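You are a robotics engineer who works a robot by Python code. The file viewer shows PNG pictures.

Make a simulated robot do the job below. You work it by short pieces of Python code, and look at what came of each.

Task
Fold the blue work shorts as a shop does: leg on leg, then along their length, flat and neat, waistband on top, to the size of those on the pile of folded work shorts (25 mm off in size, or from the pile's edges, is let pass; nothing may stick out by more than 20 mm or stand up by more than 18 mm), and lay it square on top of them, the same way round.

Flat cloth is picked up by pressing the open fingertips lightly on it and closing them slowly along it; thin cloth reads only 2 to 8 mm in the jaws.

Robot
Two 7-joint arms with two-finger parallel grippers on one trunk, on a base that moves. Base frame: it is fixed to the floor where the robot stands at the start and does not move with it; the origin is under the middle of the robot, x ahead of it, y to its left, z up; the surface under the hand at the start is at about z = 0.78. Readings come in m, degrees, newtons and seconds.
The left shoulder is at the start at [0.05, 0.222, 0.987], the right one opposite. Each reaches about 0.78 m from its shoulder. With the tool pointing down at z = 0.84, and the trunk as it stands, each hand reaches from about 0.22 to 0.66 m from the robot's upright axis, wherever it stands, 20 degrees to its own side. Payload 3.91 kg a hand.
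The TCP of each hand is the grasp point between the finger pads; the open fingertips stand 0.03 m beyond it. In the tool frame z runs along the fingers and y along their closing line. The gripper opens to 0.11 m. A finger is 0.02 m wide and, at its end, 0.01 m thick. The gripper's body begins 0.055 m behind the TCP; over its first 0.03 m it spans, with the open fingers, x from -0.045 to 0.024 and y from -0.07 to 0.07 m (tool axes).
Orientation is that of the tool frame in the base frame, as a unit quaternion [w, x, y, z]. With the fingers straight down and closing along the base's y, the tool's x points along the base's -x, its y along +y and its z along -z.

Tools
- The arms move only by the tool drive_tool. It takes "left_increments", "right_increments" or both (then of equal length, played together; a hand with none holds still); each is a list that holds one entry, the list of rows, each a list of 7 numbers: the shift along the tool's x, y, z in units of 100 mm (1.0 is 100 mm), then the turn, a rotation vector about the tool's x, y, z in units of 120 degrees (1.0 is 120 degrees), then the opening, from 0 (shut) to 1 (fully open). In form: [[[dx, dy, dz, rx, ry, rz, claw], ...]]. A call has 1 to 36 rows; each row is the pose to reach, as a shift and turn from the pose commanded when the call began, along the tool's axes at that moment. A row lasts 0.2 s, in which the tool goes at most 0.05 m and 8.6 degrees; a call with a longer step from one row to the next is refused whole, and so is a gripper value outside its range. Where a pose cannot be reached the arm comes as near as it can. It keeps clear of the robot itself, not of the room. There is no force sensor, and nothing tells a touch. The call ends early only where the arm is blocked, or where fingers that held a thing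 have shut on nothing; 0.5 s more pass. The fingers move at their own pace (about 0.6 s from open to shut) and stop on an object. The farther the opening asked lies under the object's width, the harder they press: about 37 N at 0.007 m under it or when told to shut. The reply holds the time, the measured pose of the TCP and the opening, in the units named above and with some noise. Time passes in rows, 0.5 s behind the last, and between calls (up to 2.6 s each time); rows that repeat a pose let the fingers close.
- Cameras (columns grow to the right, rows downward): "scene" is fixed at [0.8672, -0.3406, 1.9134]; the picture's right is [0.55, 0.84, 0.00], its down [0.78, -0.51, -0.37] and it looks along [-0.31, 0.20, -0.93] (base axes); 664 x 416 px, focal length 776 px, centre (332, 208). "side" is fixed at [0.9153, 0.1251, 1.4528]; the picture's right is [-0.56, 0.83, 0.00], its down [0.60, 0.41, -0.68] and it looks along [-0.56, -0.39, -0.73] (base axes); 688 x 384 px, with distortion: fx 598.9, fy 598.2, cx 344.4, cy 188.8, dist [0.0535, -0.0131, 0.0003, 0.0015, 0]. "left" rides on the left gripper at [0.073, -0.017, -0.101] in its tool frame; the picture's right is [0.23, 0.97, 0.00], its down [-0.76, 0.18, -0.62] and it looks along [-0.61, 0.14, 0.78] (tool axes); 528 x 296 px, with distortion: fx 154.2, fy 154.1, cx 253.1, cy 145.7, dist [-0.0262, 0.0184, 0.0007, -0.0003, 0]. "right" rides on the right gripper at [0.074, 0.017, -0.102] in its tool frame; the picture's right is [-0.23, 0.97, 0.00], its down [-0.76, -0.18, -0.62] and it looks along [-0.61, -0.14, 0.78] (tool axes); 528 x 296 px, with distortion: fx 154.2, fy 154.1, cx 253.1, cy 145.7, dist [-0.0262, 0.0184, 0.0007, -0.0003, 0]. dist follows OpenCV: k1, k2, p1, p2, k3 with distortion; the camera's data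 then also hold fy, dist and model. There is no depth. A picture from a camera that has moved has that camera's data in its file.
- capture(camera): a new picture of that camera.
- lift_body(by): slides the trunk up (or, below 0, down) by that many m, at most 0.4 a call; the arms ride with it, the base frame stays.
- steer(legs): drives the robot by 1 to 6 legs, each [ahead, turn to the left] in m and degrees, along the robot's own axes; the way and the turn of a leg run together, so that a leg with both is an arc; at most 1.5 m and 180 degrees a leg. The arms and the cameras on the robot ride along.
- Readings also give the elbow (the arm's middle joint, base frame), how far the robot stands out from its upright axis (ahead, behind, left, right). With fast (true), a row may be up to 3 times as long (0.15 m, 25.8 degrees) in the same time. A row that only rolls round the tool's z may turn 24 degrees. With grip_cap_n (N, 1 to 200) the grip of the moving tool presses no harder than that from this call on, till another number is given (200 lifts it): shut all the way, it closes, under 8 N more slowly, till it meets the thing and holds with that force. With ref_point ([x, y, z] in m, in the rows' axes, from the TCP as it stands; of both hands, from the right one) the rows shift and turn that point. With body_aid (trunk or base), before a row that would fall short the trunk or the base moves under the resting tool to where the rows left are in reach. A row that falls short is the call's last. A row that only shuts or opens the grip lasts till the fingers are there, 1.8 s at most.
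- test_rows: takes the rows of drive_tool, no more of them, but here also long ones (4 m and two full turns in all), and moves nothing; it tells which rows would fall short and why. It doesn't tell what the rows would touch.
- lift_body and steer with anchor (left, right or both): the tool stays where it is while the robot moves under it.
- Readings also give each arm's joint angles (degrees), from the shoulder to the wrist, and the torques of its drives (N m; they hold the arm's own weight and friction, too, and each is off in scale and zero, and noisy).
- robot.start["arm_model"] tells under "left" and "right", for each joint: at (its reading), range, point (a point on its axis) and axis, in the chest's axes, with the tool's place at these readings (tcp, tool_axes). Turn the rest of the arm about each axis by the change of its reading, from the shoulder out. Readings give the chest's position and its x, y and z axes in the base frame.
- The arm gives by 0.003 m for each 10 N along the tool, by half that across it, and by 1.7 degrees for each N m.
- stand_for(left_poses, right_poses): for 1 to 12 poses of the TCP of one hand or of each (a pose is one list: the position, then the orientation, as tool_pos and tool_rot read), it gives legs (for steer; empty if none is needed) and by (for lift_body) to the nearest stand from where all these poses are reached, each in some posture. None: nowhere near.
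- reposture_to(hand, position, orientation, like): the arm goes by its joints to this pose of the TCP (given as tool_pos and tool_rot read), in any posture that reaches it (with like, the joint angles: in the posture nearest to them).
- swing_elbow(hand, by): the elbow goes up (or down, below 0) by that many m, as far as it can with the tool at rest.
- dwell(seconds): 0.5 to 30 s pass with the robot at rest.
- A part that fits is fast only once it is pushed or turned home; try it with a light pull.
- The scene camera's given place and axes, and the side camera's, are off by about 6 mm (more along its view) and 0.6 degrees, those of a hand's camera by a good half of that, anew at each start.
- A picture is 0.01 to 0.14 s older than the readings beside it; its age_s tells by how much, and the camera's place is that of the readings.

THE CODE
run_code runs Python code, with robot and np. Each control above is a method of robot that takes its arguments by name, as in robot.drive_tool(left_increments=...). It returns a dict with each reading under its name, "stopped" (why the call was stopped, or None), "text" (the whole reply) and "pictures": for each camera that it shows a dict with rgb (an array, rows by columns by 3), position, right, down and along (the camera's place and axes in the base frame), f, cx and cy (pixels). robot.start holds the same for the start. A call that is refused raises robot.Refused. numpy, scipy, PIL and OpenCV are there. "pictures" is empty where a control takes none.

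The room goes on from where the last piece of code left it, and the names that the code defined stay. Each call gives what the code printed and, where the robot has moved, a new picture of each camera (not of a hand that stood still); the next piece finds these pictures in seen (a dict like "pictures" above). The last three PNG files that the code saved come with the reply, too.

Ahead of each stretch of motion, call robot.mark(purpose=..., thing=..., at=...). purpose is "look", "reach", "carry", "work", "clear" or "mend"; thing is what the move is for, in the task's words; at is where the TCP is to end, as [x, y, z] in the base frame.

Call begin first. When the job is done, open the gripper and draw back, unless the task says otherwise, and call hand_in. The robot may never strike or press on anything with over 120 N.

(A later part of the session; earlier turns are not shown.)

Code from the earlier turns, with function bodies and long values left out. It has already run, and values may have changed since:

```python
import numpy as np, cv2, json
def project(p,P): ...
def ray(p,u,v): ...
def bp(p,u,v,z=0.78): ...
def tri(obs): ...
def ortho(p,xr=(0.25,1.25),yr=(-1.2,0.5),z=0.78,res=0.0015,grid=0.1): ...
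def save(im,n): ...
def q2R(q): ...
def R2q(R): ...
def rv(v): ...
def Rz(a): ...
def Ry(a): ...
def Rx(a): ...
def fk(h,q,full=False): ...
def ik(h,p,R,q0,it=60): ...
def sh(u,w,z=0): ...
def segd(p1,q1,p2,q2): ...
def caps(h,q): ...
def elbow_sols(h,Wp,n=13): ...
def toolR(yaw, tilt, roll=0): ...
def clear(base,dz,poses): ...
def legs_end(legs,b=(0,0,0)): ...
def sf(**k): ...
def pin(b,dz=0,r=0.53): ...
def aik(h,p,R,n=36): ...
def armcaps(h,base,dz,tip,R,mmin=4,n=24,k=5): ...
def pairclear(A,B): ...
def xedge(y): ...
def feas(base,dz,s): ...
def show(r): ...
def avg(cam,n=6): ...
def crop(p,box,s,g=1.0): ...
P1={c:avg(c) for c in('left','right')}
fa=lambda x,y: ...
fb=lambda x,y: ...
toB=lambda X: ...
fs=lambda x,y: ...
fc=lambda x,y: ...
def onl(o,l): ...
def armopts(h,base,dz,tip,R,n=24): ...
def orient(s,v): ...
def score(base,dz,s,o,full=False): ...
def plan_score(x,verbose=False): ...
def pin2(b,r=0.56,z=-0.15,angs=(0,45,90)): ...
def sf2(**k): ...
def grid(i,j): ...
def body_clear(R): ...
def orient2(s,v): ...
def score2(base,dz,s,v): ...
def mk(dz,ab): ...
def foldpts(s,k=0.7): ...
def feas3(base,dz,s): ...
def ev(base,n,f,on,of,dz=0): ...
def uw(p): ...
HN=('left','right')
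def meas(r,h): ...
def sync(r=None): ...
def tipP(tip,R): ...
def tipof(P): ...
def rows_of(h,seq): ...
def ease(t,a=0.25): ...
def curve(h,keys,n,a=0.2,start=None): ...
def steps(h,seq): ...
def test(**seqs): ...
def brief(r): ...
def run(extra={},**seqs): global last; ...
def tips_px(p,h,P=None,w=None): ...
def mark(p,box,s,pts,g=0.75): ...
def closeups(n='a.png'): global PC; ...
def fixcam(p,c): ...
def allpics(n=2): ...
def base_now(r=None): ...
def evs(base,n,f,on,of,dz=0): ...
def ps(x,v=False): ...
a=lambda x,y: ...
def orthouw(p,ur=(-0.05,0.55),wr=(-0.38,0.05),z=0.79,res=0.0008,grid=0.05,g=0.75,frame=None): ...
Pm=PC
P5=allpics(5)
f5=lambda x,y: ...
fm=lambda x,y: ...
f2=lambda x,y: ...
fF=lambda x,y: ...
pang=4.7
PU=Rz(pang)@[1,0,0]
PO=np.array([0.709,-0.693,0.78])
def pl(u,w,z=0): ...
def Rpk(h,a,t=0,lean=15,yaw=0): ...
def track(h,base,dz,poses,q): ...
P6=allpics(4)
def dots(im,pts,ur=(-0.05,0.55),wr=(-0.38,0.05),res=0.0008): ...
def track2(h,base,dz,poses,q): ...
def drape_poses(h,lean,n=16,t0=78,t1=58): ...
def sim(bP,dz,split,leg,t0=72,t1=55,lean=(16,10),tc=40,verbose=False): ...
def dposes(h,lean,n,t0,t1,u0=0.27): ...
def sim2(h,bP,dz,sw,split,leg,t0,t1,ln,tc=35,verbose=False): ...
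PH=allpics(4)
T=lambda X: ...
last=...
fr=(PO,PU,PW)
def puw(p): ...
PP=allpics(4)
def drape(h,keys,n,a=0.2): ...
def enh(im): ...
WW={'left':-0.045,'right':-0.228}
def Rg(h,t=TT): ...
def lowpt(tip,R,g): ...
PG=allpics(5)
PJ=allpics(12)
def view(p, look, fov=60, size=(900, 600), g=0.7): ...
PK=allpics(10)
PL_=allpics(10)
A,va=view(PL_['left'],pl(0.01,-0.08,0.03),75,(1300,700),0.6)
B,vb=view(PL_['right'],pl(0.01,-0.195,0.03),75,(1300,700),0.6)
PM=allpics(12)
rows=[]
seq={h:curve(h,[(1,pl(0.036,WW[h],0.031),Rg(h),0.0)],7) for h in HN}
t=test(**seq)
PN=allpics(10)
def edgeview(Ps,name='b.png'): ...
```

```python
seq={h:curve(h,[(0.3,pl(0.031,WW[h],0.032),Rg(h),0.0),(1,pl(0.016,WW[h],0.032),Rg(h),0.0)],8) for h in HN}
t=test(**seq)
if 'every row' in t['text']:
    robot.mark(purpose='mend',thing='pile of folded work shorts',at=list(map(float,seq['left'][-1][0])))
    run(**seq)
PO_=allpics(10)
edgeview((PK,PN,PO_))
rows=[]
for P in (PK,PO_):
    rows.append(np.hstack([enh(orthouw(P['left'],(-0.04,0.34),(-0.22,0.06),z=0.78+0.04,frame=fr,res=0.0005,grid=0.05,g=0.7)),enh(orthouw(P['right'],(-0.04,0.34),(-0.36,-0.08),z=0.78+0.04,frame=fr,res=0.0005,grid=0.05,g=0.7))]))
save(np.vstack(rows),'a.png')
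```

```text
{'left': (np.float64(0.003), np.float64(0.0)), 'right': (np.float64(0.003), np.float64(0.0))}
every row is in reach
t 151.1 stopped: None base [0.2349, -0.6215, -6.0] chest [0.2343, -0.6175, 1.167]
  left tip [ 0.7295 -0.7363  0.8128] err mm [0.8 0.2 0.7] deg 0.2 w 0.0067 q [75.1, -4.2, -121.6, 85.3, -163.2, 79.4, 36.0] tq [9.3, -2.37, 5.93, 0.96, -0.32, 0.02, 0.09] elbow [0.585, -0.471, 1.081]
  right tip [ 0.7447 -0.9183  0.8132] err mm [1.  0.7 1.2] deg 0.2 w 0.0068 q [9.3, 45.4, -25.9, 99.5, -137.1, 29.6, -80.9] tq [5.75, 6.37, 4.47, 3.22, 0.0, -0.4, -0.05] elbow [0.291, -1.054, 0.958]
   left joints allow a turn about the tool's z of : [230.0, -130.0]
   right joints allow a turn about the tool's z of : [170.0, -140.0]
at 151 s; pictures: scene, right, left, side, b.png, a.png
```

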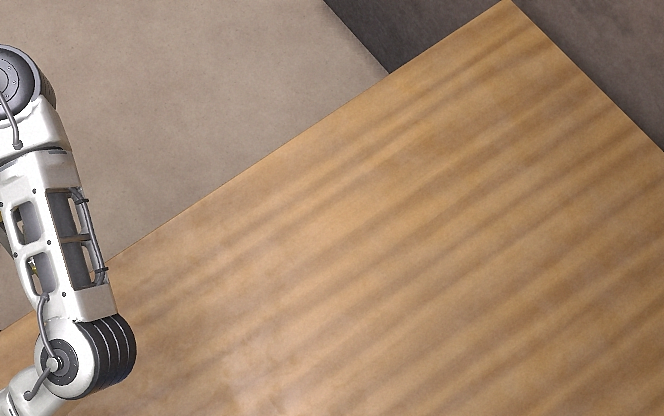

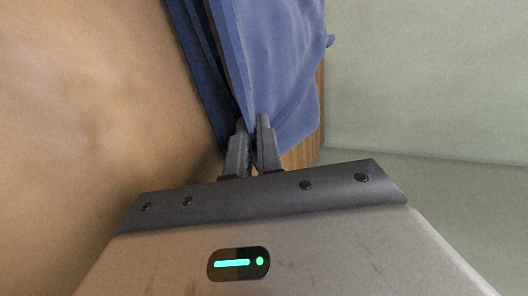

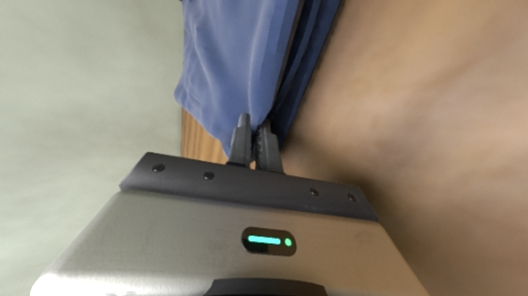

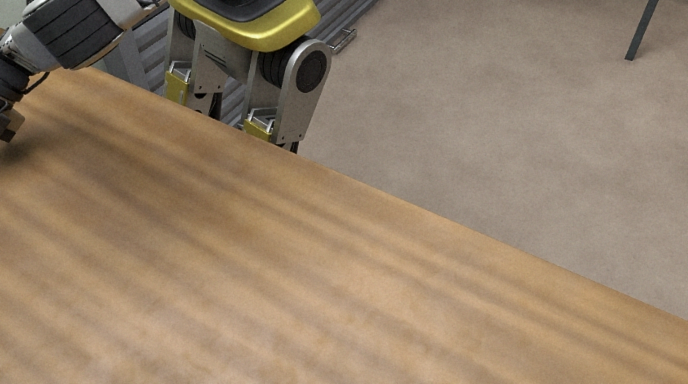

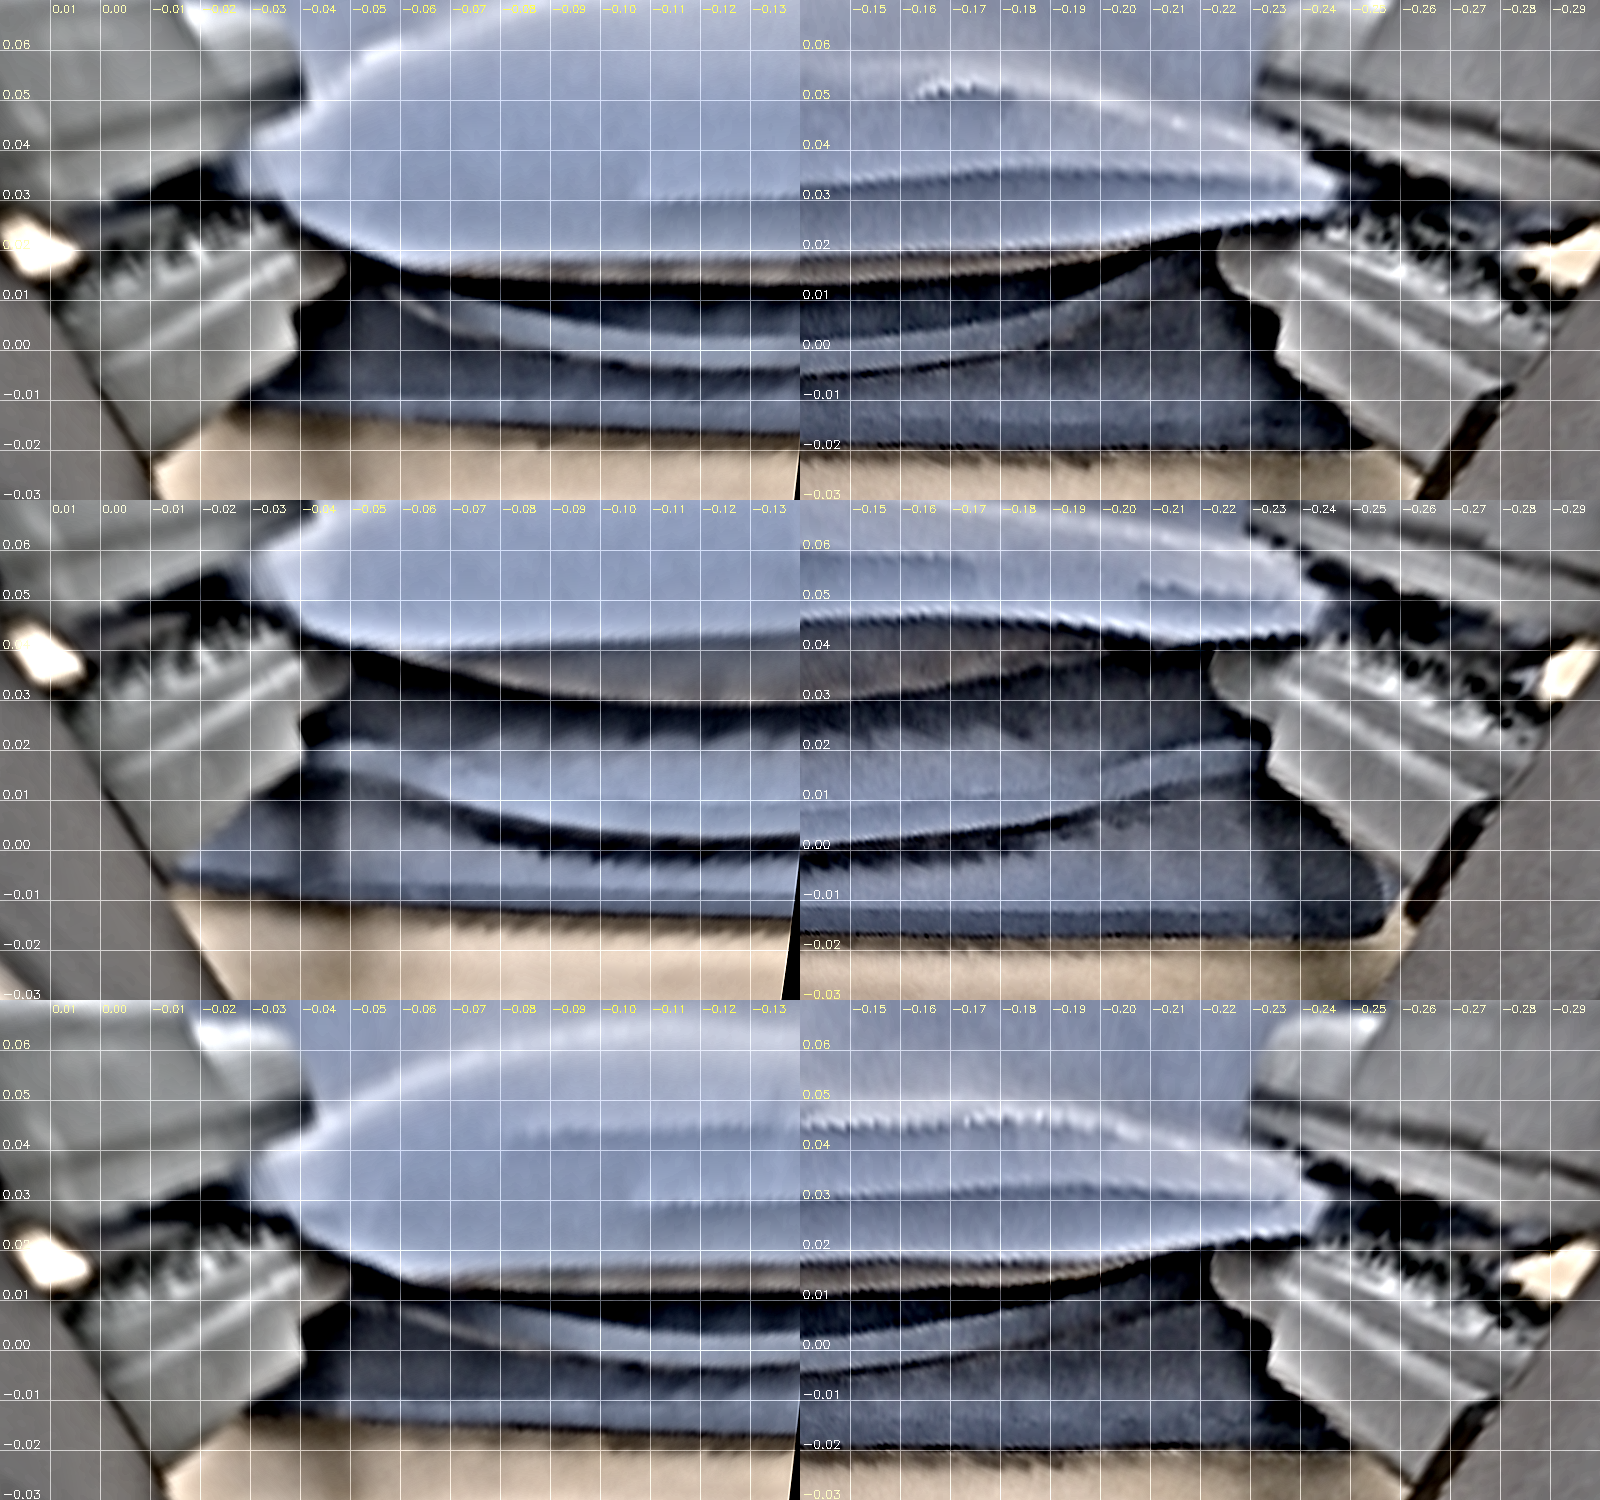

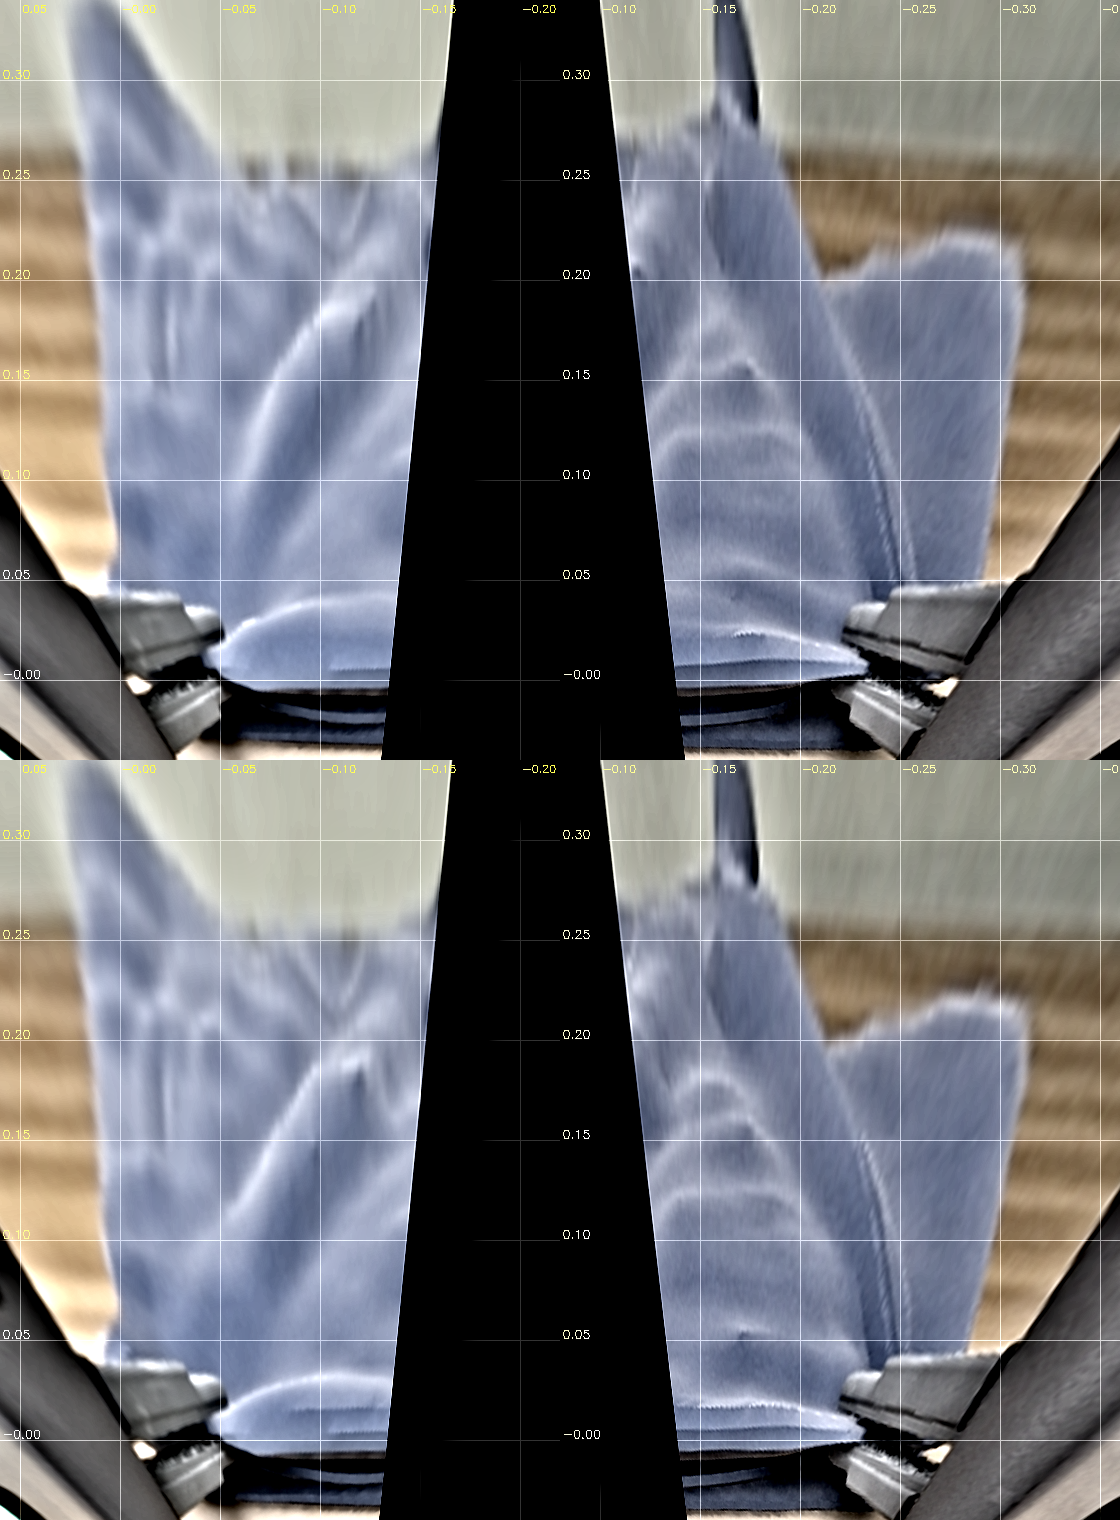

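```python
seq={}
for h in HN:
    R=Rg(h); y=R[:,1]*np.sign(R[2,1]); g=0.22
    c0=pl(0.016,WW[h],0.0325)+y*(g*0.11-0.0067)/2
    print(puw(c0))
    c1=c0-PU*0.042+np.array([0,0,0.008])
    s1=curve(h,[(1,c0,R,g)],3,a=0)
    s2=curve(h,[(0.4,c0-PU*0.017+np.array([0,0,0.0005]),R,g),(1,c1,R,g)],7,start=(c0,R,g))
    seq[h]=s1+s2
t=test(**seq)
print(track2('right',base_now(),0.18,[(tipof(s[:2]),s[1]) for s in seq['right'][2::3]],last['right_joint angles']))
```

```text
[ 0.0208 -0.045   0.0398]
[ 0.0208 -0.228   0.0398]
{'left': (np.float64(0.008), np.float64(0.0)), 'right': (np.float64(0.008), np.float64(0.0))}
every row is in reach
([([10, 46, -26, 100, -137, 31, -81], [0.29, -1.05, 0.96], 27, np.float64(0.0)), ([6, 47, -24, 103, -138, 30, -79], [0.28, -1.06, 0.96], 26, np.float64(0.0)), ([1, 50, -21, 108, -139, 30, -76], [0.26, -1.07, 0.97], 25, np.float64(0.0))], array([   1.01276398,   49.86318   ,  -20.82630278,  108.03167241,
       -139.31337714,   29.99645662,  -76.45060013]))
at 151 s; pictures: scene, side
```

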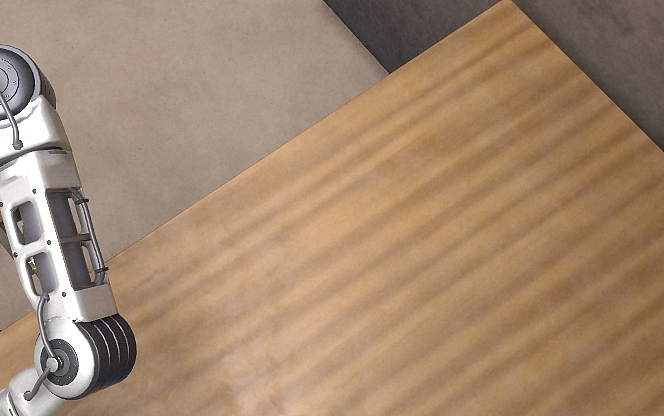

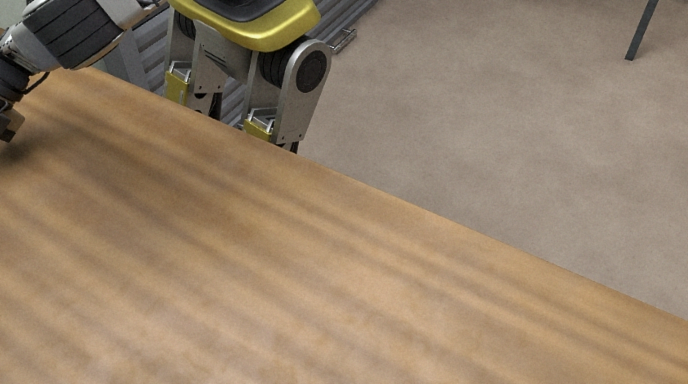

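```python
robot.mark(purpose='clear',thing='blue work shorts',at=list(map(float,seq['left'][-1][0])))
run(**seq)
PQ=allpics(10)
A,va=view(PQ['left'],pl(0.01,-0.08,0.03),75,(1300,700),0.6)
B,vb=view(PQ['right'],pl(0.01,-0.195,0.03),75,(1300,700),0.6)
save(np.vstack([enh(A),enh(B)]),'a.png')
edgeview((PG,PQ))
```

```text
t 153.7 stopped: None base [0.2349, -0.6215, -6.0] chest [0.2344, -0.6176, 1.1662]
  left tip [ 0.6914 -0.7396  0.8283] err mm [-0.2 -0.1  0.3] deg 0.4 w 0.0245 q [76.6, -5.7, -121.5, 92.8, -161.6, 86.9, 38.4] tq [9.97, -2.22, 6.63, 0.5, -0.96, 0.35, 0.11] elbow [0.585, -0.478, 1.088]
  right tip [ 0.7076 -0.9221  0.8285] err mm [ 1.  -0.1  0.6] deg 0.2 w 0.0238 q [0.5, 50.2, -20.3, 108.8, -139.4, 30.2, -76.2] tq [5.35, 6.51, 4.93, 4.07, 0.02, -0.77, 0.03] elbow [0.257, -1.069, 0.971]
   left joints allow a turn about the tool's z of : [230.0, -130.0]
   right joints allow a turn about the tool's z of : [170.0, -130.0]
at 154 s; pictures: scene, right, left, side, a.png, b.png
```

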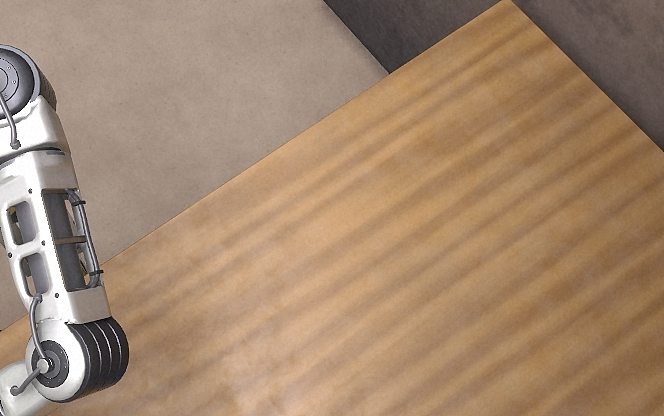

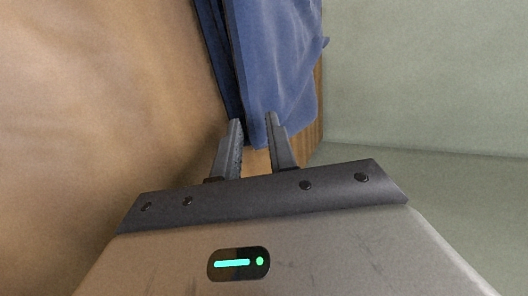

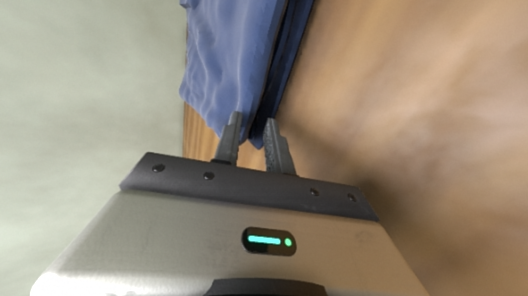

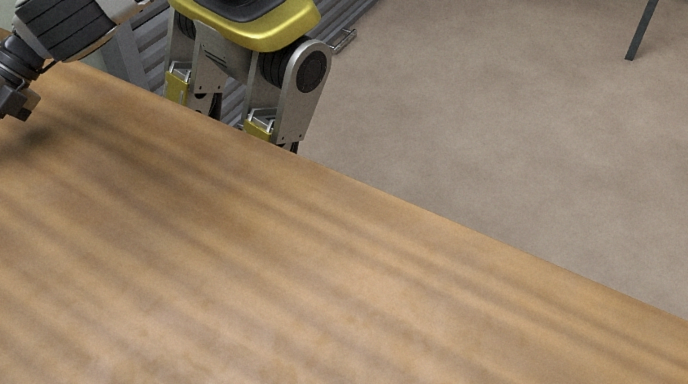

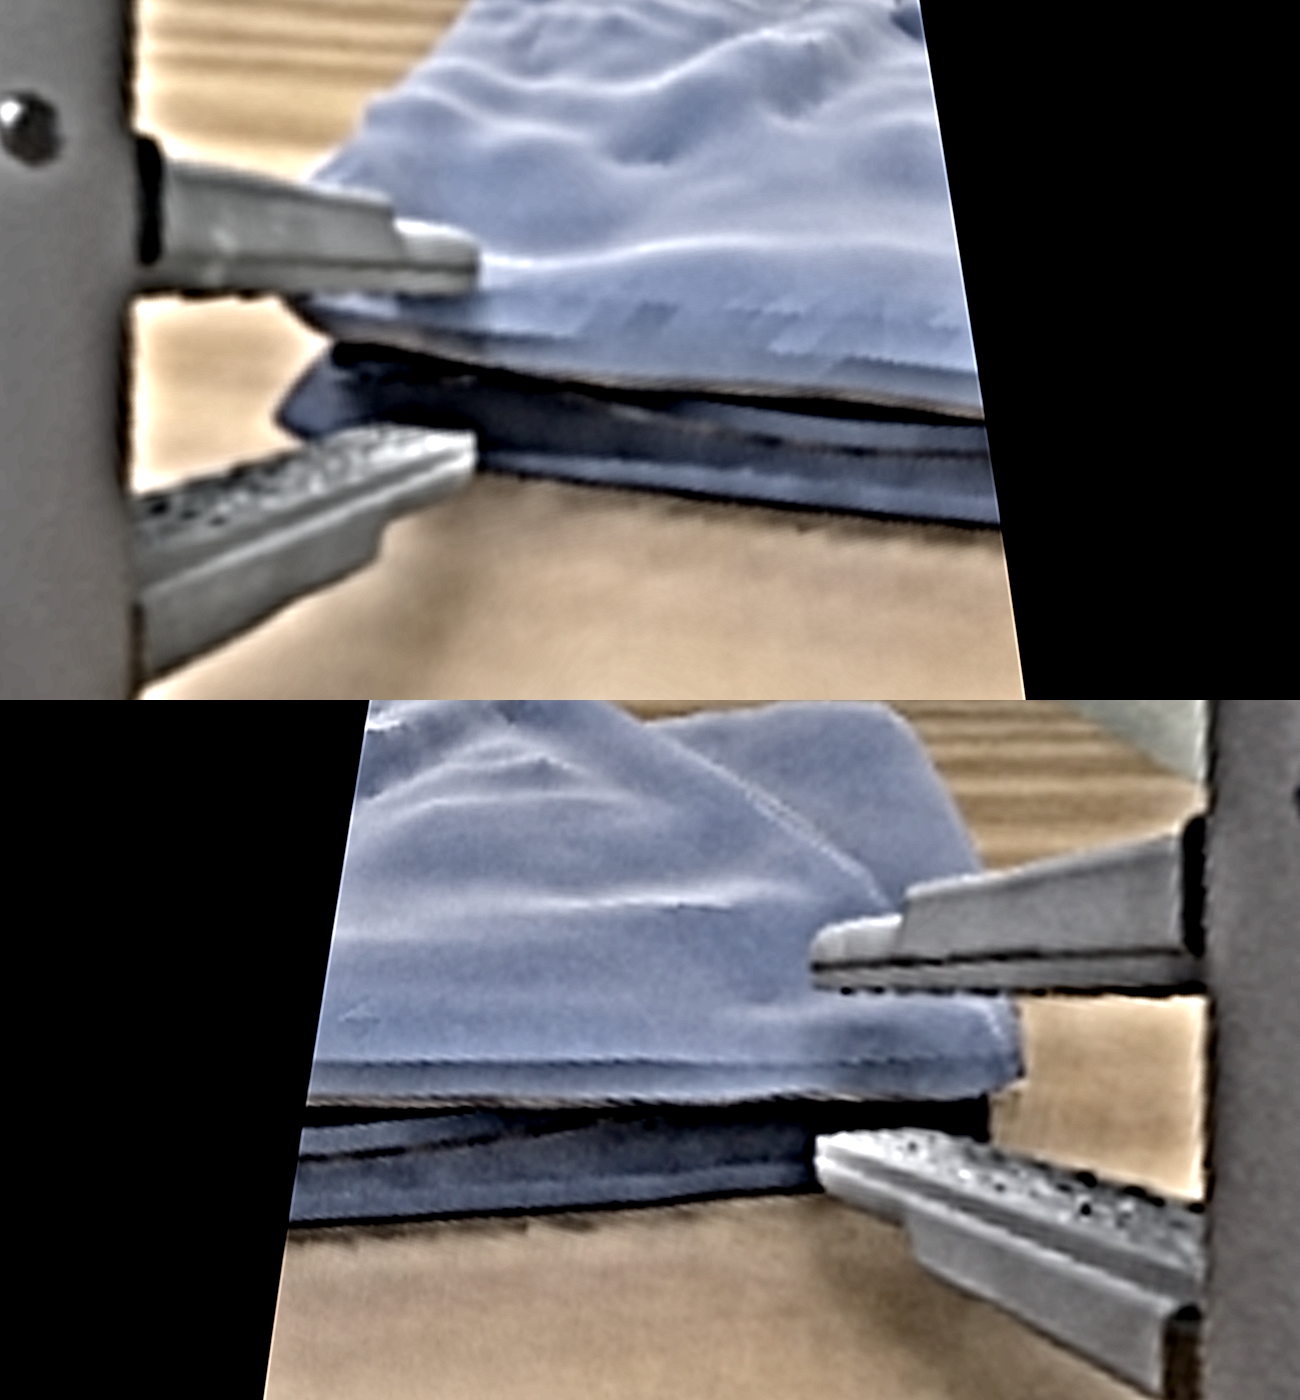

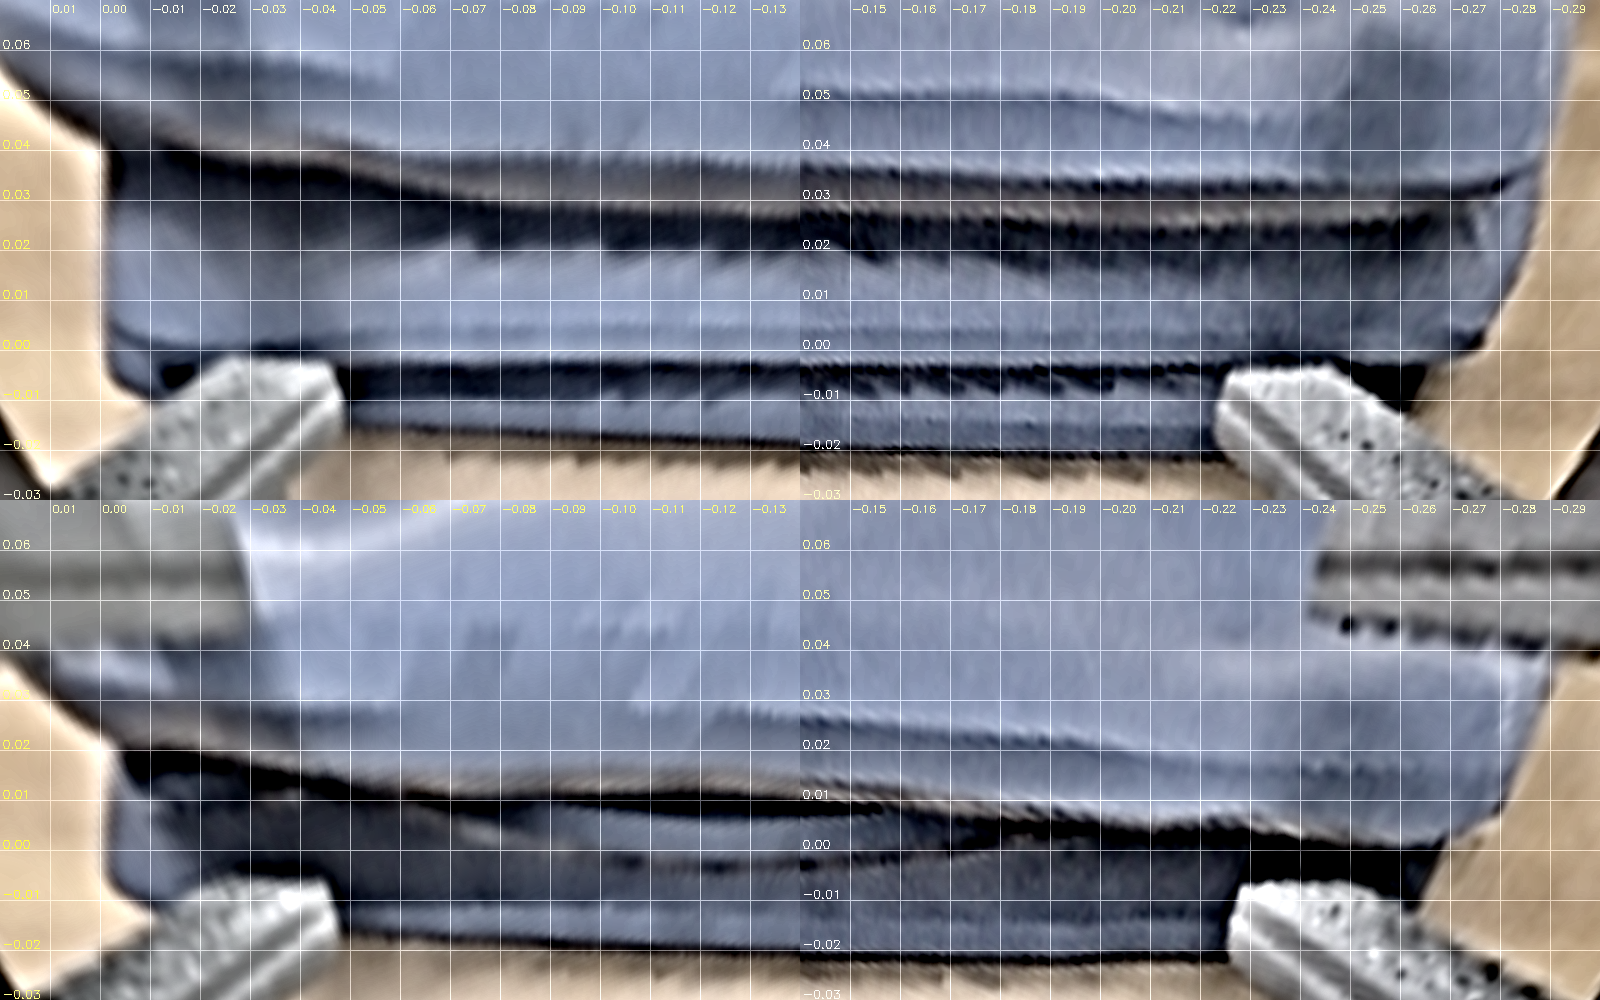

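```python
seq={'left':curve('left',[(0.22,pl(-0.018,-0.045,0.10),Rpk('left',pang,50,14),0.45),(0.55,pl(0.04,-0.047,0.16),Rpk('left',pang,36,24),0.8),(1,pl(0.16,-0.05,0.20),Rpk('left',pang,22,35),1.0)],14),
     'right':curve('right',[(0.22,pl(-0.018,-0.228,0.095),Rpk('right',pang,53,12),0.45),(0.55,pl(0.05,-0.226,0.15),Rpk('right',pang,44,14),0.8),(1,pl(0.18,-0.225,0.18),Rpk('right',pang,35,16),1.0)],14)}
t=test(**seq)
o,q=track2('right',base_now(),0.18,[(tipof(s[:2]),s[1]) for s in seq['right'][1::2]],last['right_joint angles'])
for x in o: print(x)
if 'every row' in t['text'] and min(x[1][1] for x in o)>-1.105:
    robot.mark(purpose='reach',thing='waistband of the blue work shorts',at=list(map(float,seq['right'][-1][0])))
    run(**seq)
    PU_=allpics(10)
    save(np.hstack([enh(orthouw(PU_[h],(-0.05,0.33),(-0.35,0.05),z=0.78+0.04,frame=fr,res=0.0005,grid=0.05)) for h in HN]),'a.png')
```

```text
{'left': (np.float64(0.027), np.float64(4.7)), 'right': (np.float64(0.029), np.float64(2.5))}
every row is in reach
([2, 52, -20, 111, -138, 33, -75], [0.26, -1.07, 0.98], 26, np.float64(0.0))
([7, 55, -20, 114, -132, 41, -74], [0.27, -1.09, 0.99], 30, np.float64(0.0))
([22, 53, -25, 109, -124, 54, -75], [0.32, -1.08, 1.0], 35, np.float64(0.0))
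([37, 46, -30, 98, -120, 64, -79], [0.38, -1.06, 1.01], 44, np.float64(0.0))
([50, 38, -33, 83, -119, 69, -84], [0.44, -1.04, 1.02], 45, np.float64(0.0))
([62, 28, -36, 62, -118, 71, -92], [0.49, -1.0, 1.05], 44, np.float64(0.0))
([67, 24, -37, 50, -118, 71, -96], [0.51, -0.98, 1.07], 44, np.float64(0.0))
t 157.0 stopped: None base [0.2349, -0.6215, -6.0] chest [0.2343, -0.6176, 1.1666]
  left tip [ 0.8719 -0.7301  0.98  ] err mm [-0.7 -0.4  0. ] deg 0.2 w 0.1095 q [88.0, 11.9, -90.5, 59.1, -87.9, 47.7, -40.6] tq [15.47, -0.16, 7.13, -0.09, -0.23, -1.0, 0.11] elbow [0.606, -0.391, 1.156]
  right tip [ 0.9076 -0.9017  0.9602] err mm [0.9 0.8 0.3] deg 0.3 w 0.1098 q [67.1, 23.2, -37.1, 49.7, -117.9, 71.2, -96.7] tq [14.38, 1.86, 3.46, 4.13, 0.23, -0.53, 0.04] elbow [0.51, -0.977, 1.073]
   left joints allow a turn about the tool's z of : [130.0, -210.0]
   right joints allow a turn about the tool's z of : [280.0, -70.0]
at 157 s; pictures: scene, right, left, side, a.png
```

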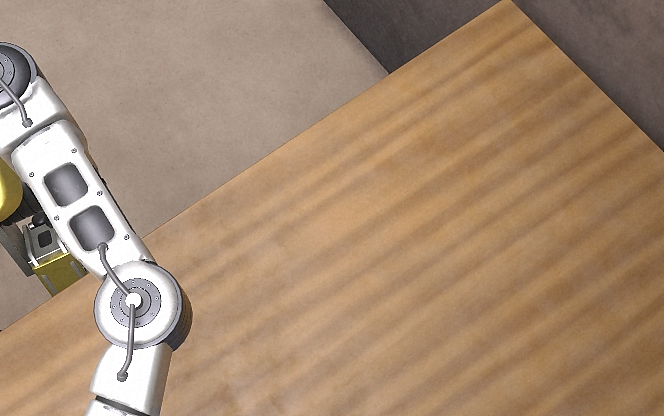

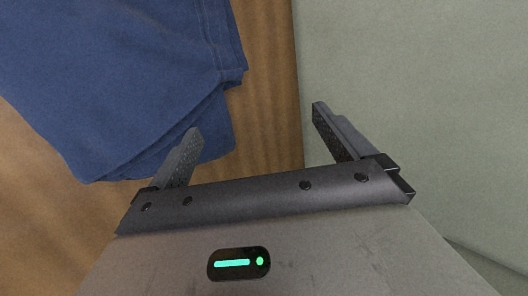

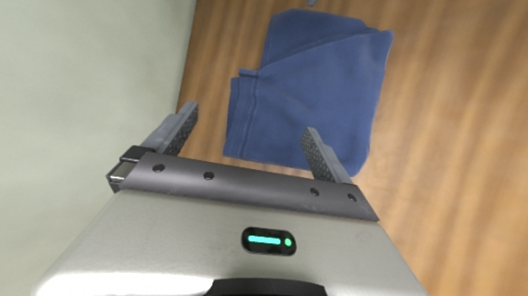

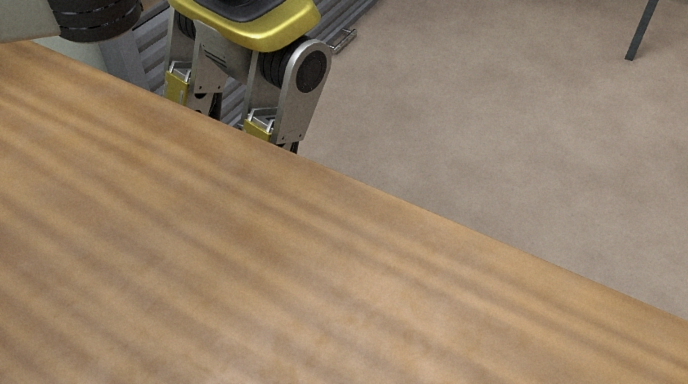

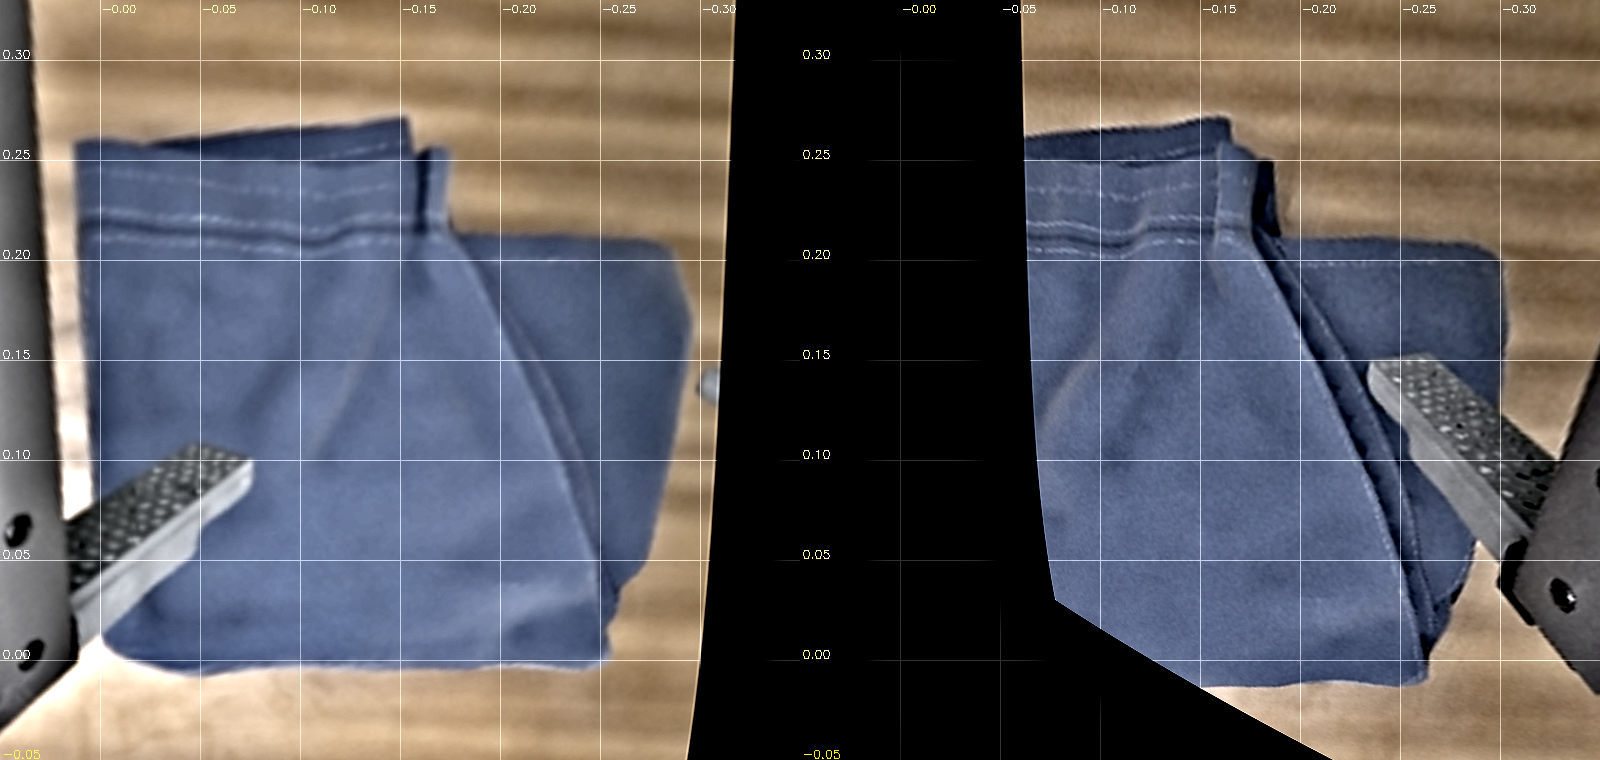

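```python
print(PP.keys())
ims=[enh(orthouw(PP[h],(-0.05,0.33),(-0.35,0.05),z=0.78+0.018,frame=fr,res=0.0005,grid=0.05)) for h in HN if h in PP]
save(np.hstack(ims),'a.png')
for h in HN: print(h,puw(PU_[h]['position']),puw(PP[h]['position']))
A,va=view(PU_['left'],pl(0.24,-0.17,0.04),35,(800,700),0.6)
B,vb=view(PU_['right'],pl(0.24,-0.17,0.04),35,(800,700),0.6)
C,vc=view(PQ['left'],pl(0.24,-0.1,0.04),45,(800,400),0.6)
D,vd=view(PQ['right'],pl(0.24,-0.2,0.04),45,(800,400),0.6)
save(np.vstack([np.hstack([enh(A),enh(B)]),np.hstack([enh(C),enh(D)])]),'b.png')
```

```text
dict_keys(['left', 'right', 'scene', 'side'])
left [ 0.1194 -0.036   0.3443] [ 0.1627 -0.0797  0.3688]
right [ 0.1108 -0.19    0.3108] [ 0.1631 -0.1819  0.3694]
at 157 s; pictures: a.png, b.png
```

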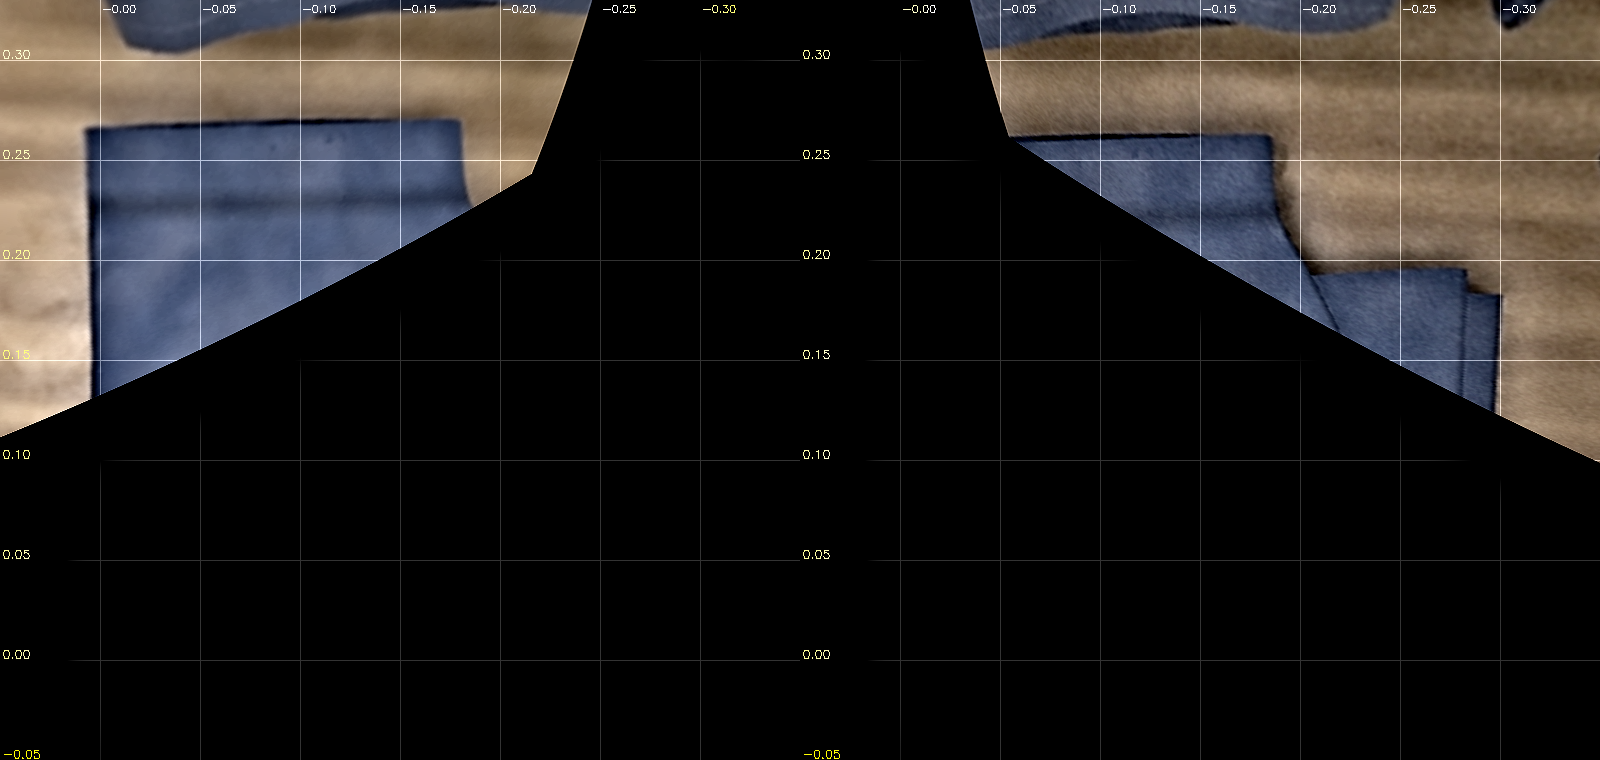

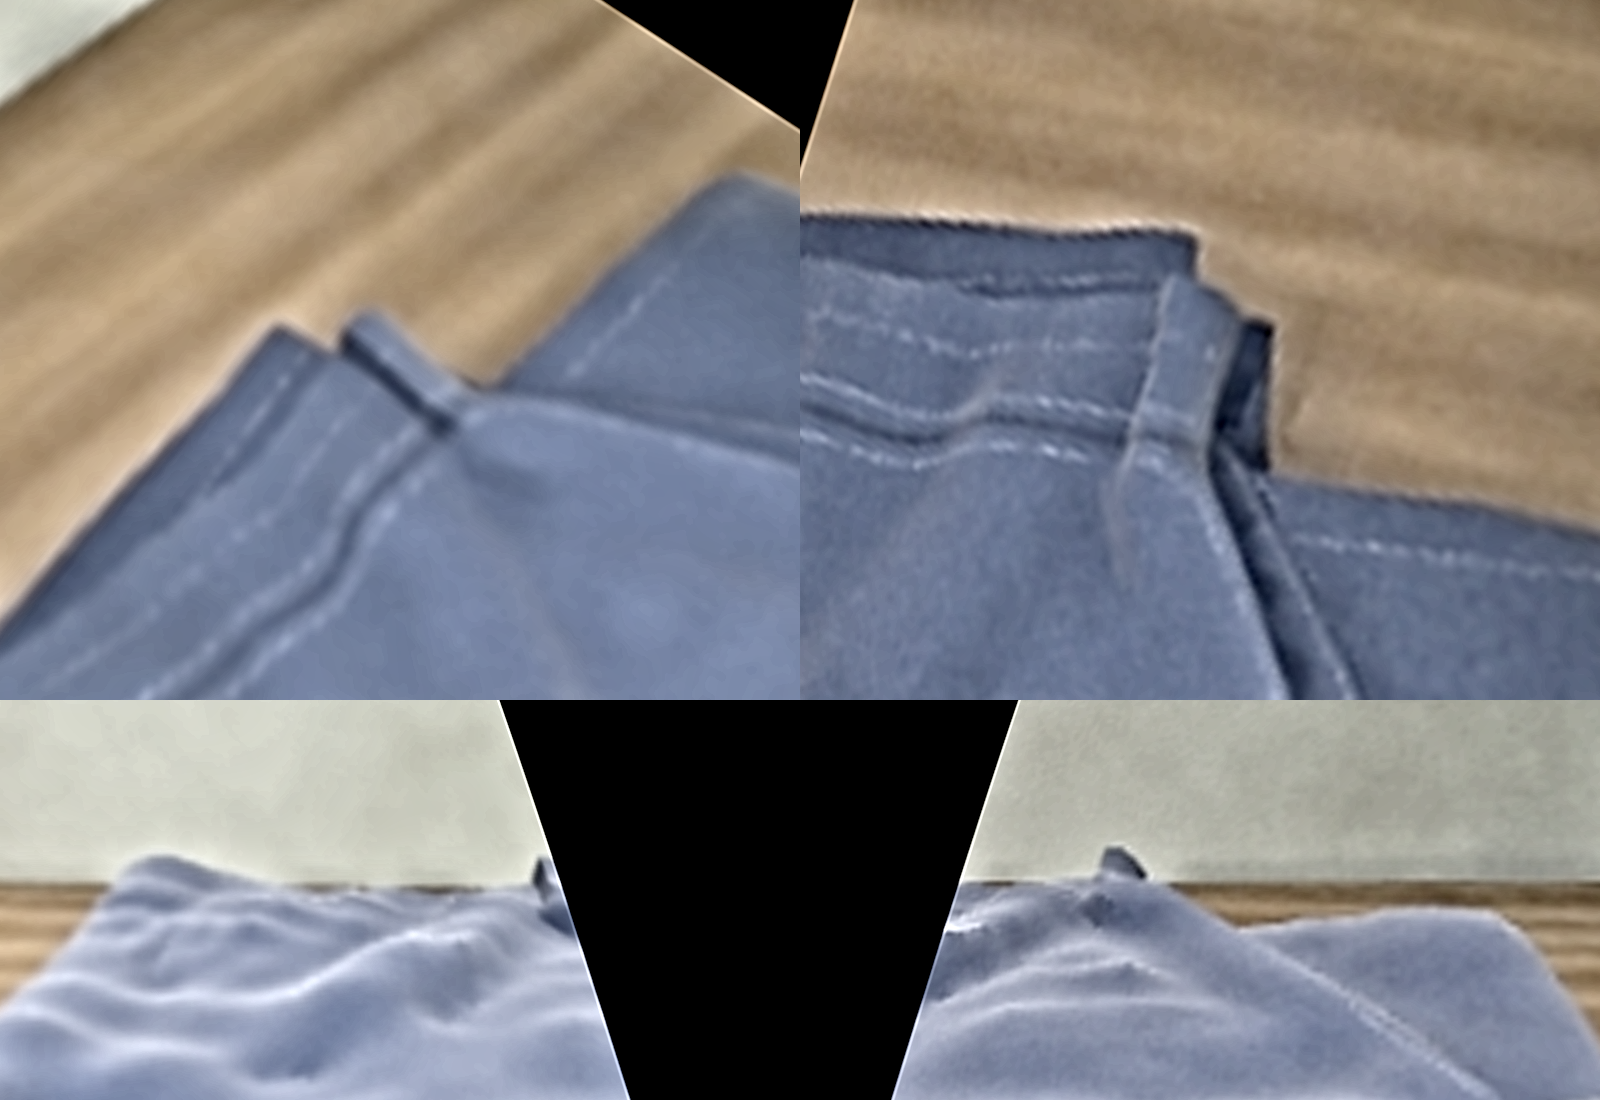

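```python
def vray(v,x,y):
    d=v['a']+(x-v['size'][0]/2)/v['f']*v['r']+(y-v['size'][1]/2)/v['f']*v['d']; return v['c'],d/np.linalg.norm(d)
def vtri(obs):
    A_=np.zeros((3,3)); b=np.zeros(3); rs=[vray(*o) for o in obs]
    for c,d in rs:
        M=np.eye(3)-np.outer(d,d); A_+=M; b+=M@c
    X=np.linalg.solve(A_,b)
    return puw(X),[round(float(np.linalg.norm(np.cross(X-c,d)))*1000,1) for c,d in rs]
def vat_u(v,x,y,u):
    c,d=vray(v,x,y); t=(u-(c-PO)@PU)/(d@PU); return puw(c+t*d)
print('peak',vtri([(va,365,312),(vb,372,275),(vd,312,148),(vc,540,158)]))
print('lower waistband corner',vtri([(va,278,325),(vb,396,235)]))
print('valley foot near',vtri([(va,445,430),(vb,330,445)]))
print('loop top',vat_u(vc,165,156,0.255))
for x,y in((300,186),(400,190),(500,188)): print('band',vat_u(vc,x,y,0.25))
print('ridge',vat_u(vc,440,230,0.17),vat_u(vc,440,230,0.19))
print('hem',vat_u(vd,650,208,0.21),vat_u(vd,480,230,0.21))
```

```text
peak (array([ 0.2489, -0.1621,  0.0576]), [2.8, 0.5, 3.7, 6.2])
lower waistband corner (array([ 0.2832, -0.1619,  0.0178]), [1.0, 1.0])
valley foot near (array([ 0.213 , -0.1582,  0.0429]), [0.4, 0.4])
loop top [ 0.255  -0.0046  0.0549]
band [ 0.25   -0.0596  0.0433]
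band [ 0.25   -0.1001  0.0415]
band [ 0.25   -0.1408  0.0422]
ridge [ 0.17   -0.1121  0.0486] [ 0.19   -0.1132  0.0426]
hem [ 0.21   -0.2917  0.0438] [ 0.21   -0.2282  0.0362]
at 157 s; pictures: none, as the robot has not moved
```

```python
sets={k:v for k,v in list(globals().items()) if isinstance(v,dict) and ('left' in v or 'right' in v) and isinstance(v.get('left',v.get('right')),dict) and 'rgb' in v.get('left',v.get('right'))}
for k,v in sets.items():
    print(k,[ (h,puw(v[h]['position'])) for h in HN if h in v])
singles={k:v for k,v in list(globals().items()) if isinstance(v,dict) and 'rgb' in v}
for k,v in singles.items(): print('single',k,puw(np.array(v['position'])))
```

```text
seen [('left', array([ 0.1194, -0.036 ,  0.3443])), ('right', array([ 0.1108, -0.19  ,  0.3108]))]
P0 [('left', array([-0.2931,  0.7137,  0.3436])), ('right', array([-0.3393,  0.4151,  0.3438]))]
P1 [('left', array([-0.1334,  0.2807,  0.3433])), ('right', array([-0.1542, -0.0203,  0.3436]))]
P2 [('left', array([-0.2297,  0.5298,  0.3432])), ('right', array([-0.0362,  0.2995,  0.3437]))]
P3 [('left', array([-0.4226,  0.7119,  0.3428])), ('right', array([-0.1358,  0.6233,  0.3434]))]
P4 [('left', array([-0.1944,  0.8031,  0.2031])), ('right', array([0.087 , 0.6926, 0.1314]))]
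PC [('left', array([-0.079 , -0.0954,  0.1274])), ('right', array([-0.0807, -0.1806,  0.1292]))]
PF [('left', array([-0.1728,  0.1833,  0.2712])), ('right', array([0.0717, 0.2138, 0.2213]))]
Pm [('left', array([-0.3332,  0.5296,  0.3117])), ('right', array([-0.2231,  0.1429,  0.1922]))]
P5 [('left', array([-0.0776,  0.3841,  0.3113])), ('right', array([-0.1566, -0.0104,  0.1913]))]
P6 [('left', array([0.0123, 0.4019, 0.1948])), ('right', array([0.0144, 0.2895, 0.1963]))]
PH [('left', array([0.0119, 0.4018, 0.3952])), ('right', array([0.0141, 0.2921, 0.3964]))]
PP [('left', array([ 0.1627, -0.0797,  0.3688])), ('right', array([ 0.1631, -0.1819,  0.3694]))]
PD [('left', array([-0.0656, -0.0791,  0.1502])), ('right', array([-0.0658, -0.1827,  0.1502]))]
PE [('left', array([-0.12  , -0.079 ,  0.2074])), ('right', array([-0.1191, -0.1823,  0.2064]))]
PT [('left', array([ 0.1303, -0.036 ,  0.3445])), ('right', array([ 0.1196, -0.1899,  0.3102]))]
Pz [('left', array([ 0.1303, -0.036 ,  0.3445])), ('right', array([ 0.1196, -0.1899,  0.3102]))]
P [('left', array([-0.0921, -0.095 ,  0.1238])), ('right', array([-0.0941, -0.1803,  0.1255]))]
PG [('left', array([-0.1163, -0.0945,  0.1428])), ('right', array([-0.1177, -0.1808,  0.144 ]))]
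PI [('left', array([-0.079 , -0.0954,  0.1274])), ('right', array([-0.0807, -0.1806,  0.1292]))]
PJ [('left', array([-0.079 , -0.0954,  0.1274])), ('right', array([-0.0807, -0.1806,  0.1292]))]
PK [('left', array([-0.0923, -0.095 ,  0.1269])), ('right', array([-0.0937, -0.1803,  0.1289]))]
PL_ [('left', array([-0.0892, -0.0953,  0.1626])), ('right', array([-0.0906, -0.1803,  0.1642]))]
PM [('left', array([-0.0738, -0.0952,  0.1626])), ('right', array([-0.0749, -0.1803,  0.1646]))]
PN [('left', array([-0.0733, -0.0953,  0.1246])), ('right', array([-0.0748, -0.1802,  0.1257]))]
PO_ [('left', array([-0.0921, -0.095 ,  0.1238])), ('right', array([-0.0941, -0.1803,  0.1255]))]
PQ [('left', array([-0.1303, -0.095 ,  0.139 ])), ('right', array([-0.1313, -0.181 ,  0.1409]))]
PU_ [('left', array([ 0.1194, -0.036 ,  0.3443])), ('right', array([ 0.1108, -0.19  ,  0.3108]))]
single sc [0.1865 0.3383 1.1334]
single sd [0.2726 0.7984 0.6728]
single cl [-0.2931  0.7137  0.3436]
single cr [-0.3393  0.4151  0.3438]
single L1 [-0.1334  0.2807  0.3433]
single R1 [-0.1542 -0.0203  0.3436]
single sc2 [0.1865 0.3383 1.1334]
single sd2 [0.2726 0.7984 0.6728]
single scF [0.1865 0.3383 1.1334]
at 157 s; pictures: none, as the robot has not moved
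```

```python
ims=[]
for P in (P1,P5,Pm,P6,PH,PP):
    ims.append(enh(orthouw(P['right'],(-0.05,0.31),(-0.35,0.05),z=0.78+0.018,frame=fr,res=0.0007,grid=0.05)))
save(np.vstack([np.hstack(ims[:3]),np.hstack(ims[3:])]),'a.png')
A,va_=view(P1['right'],pl(0.13,-0.15,0.02),60,(1000,800),0.6)
B,vb_=view(PP['right'],pl(0.19,-0.25,0.02),35,(800,800),0.6)
save(np.hstack([enh(A),enh(B)]),'b.png')
```

```text
at 157 s; pictures: a.png, b.png
```

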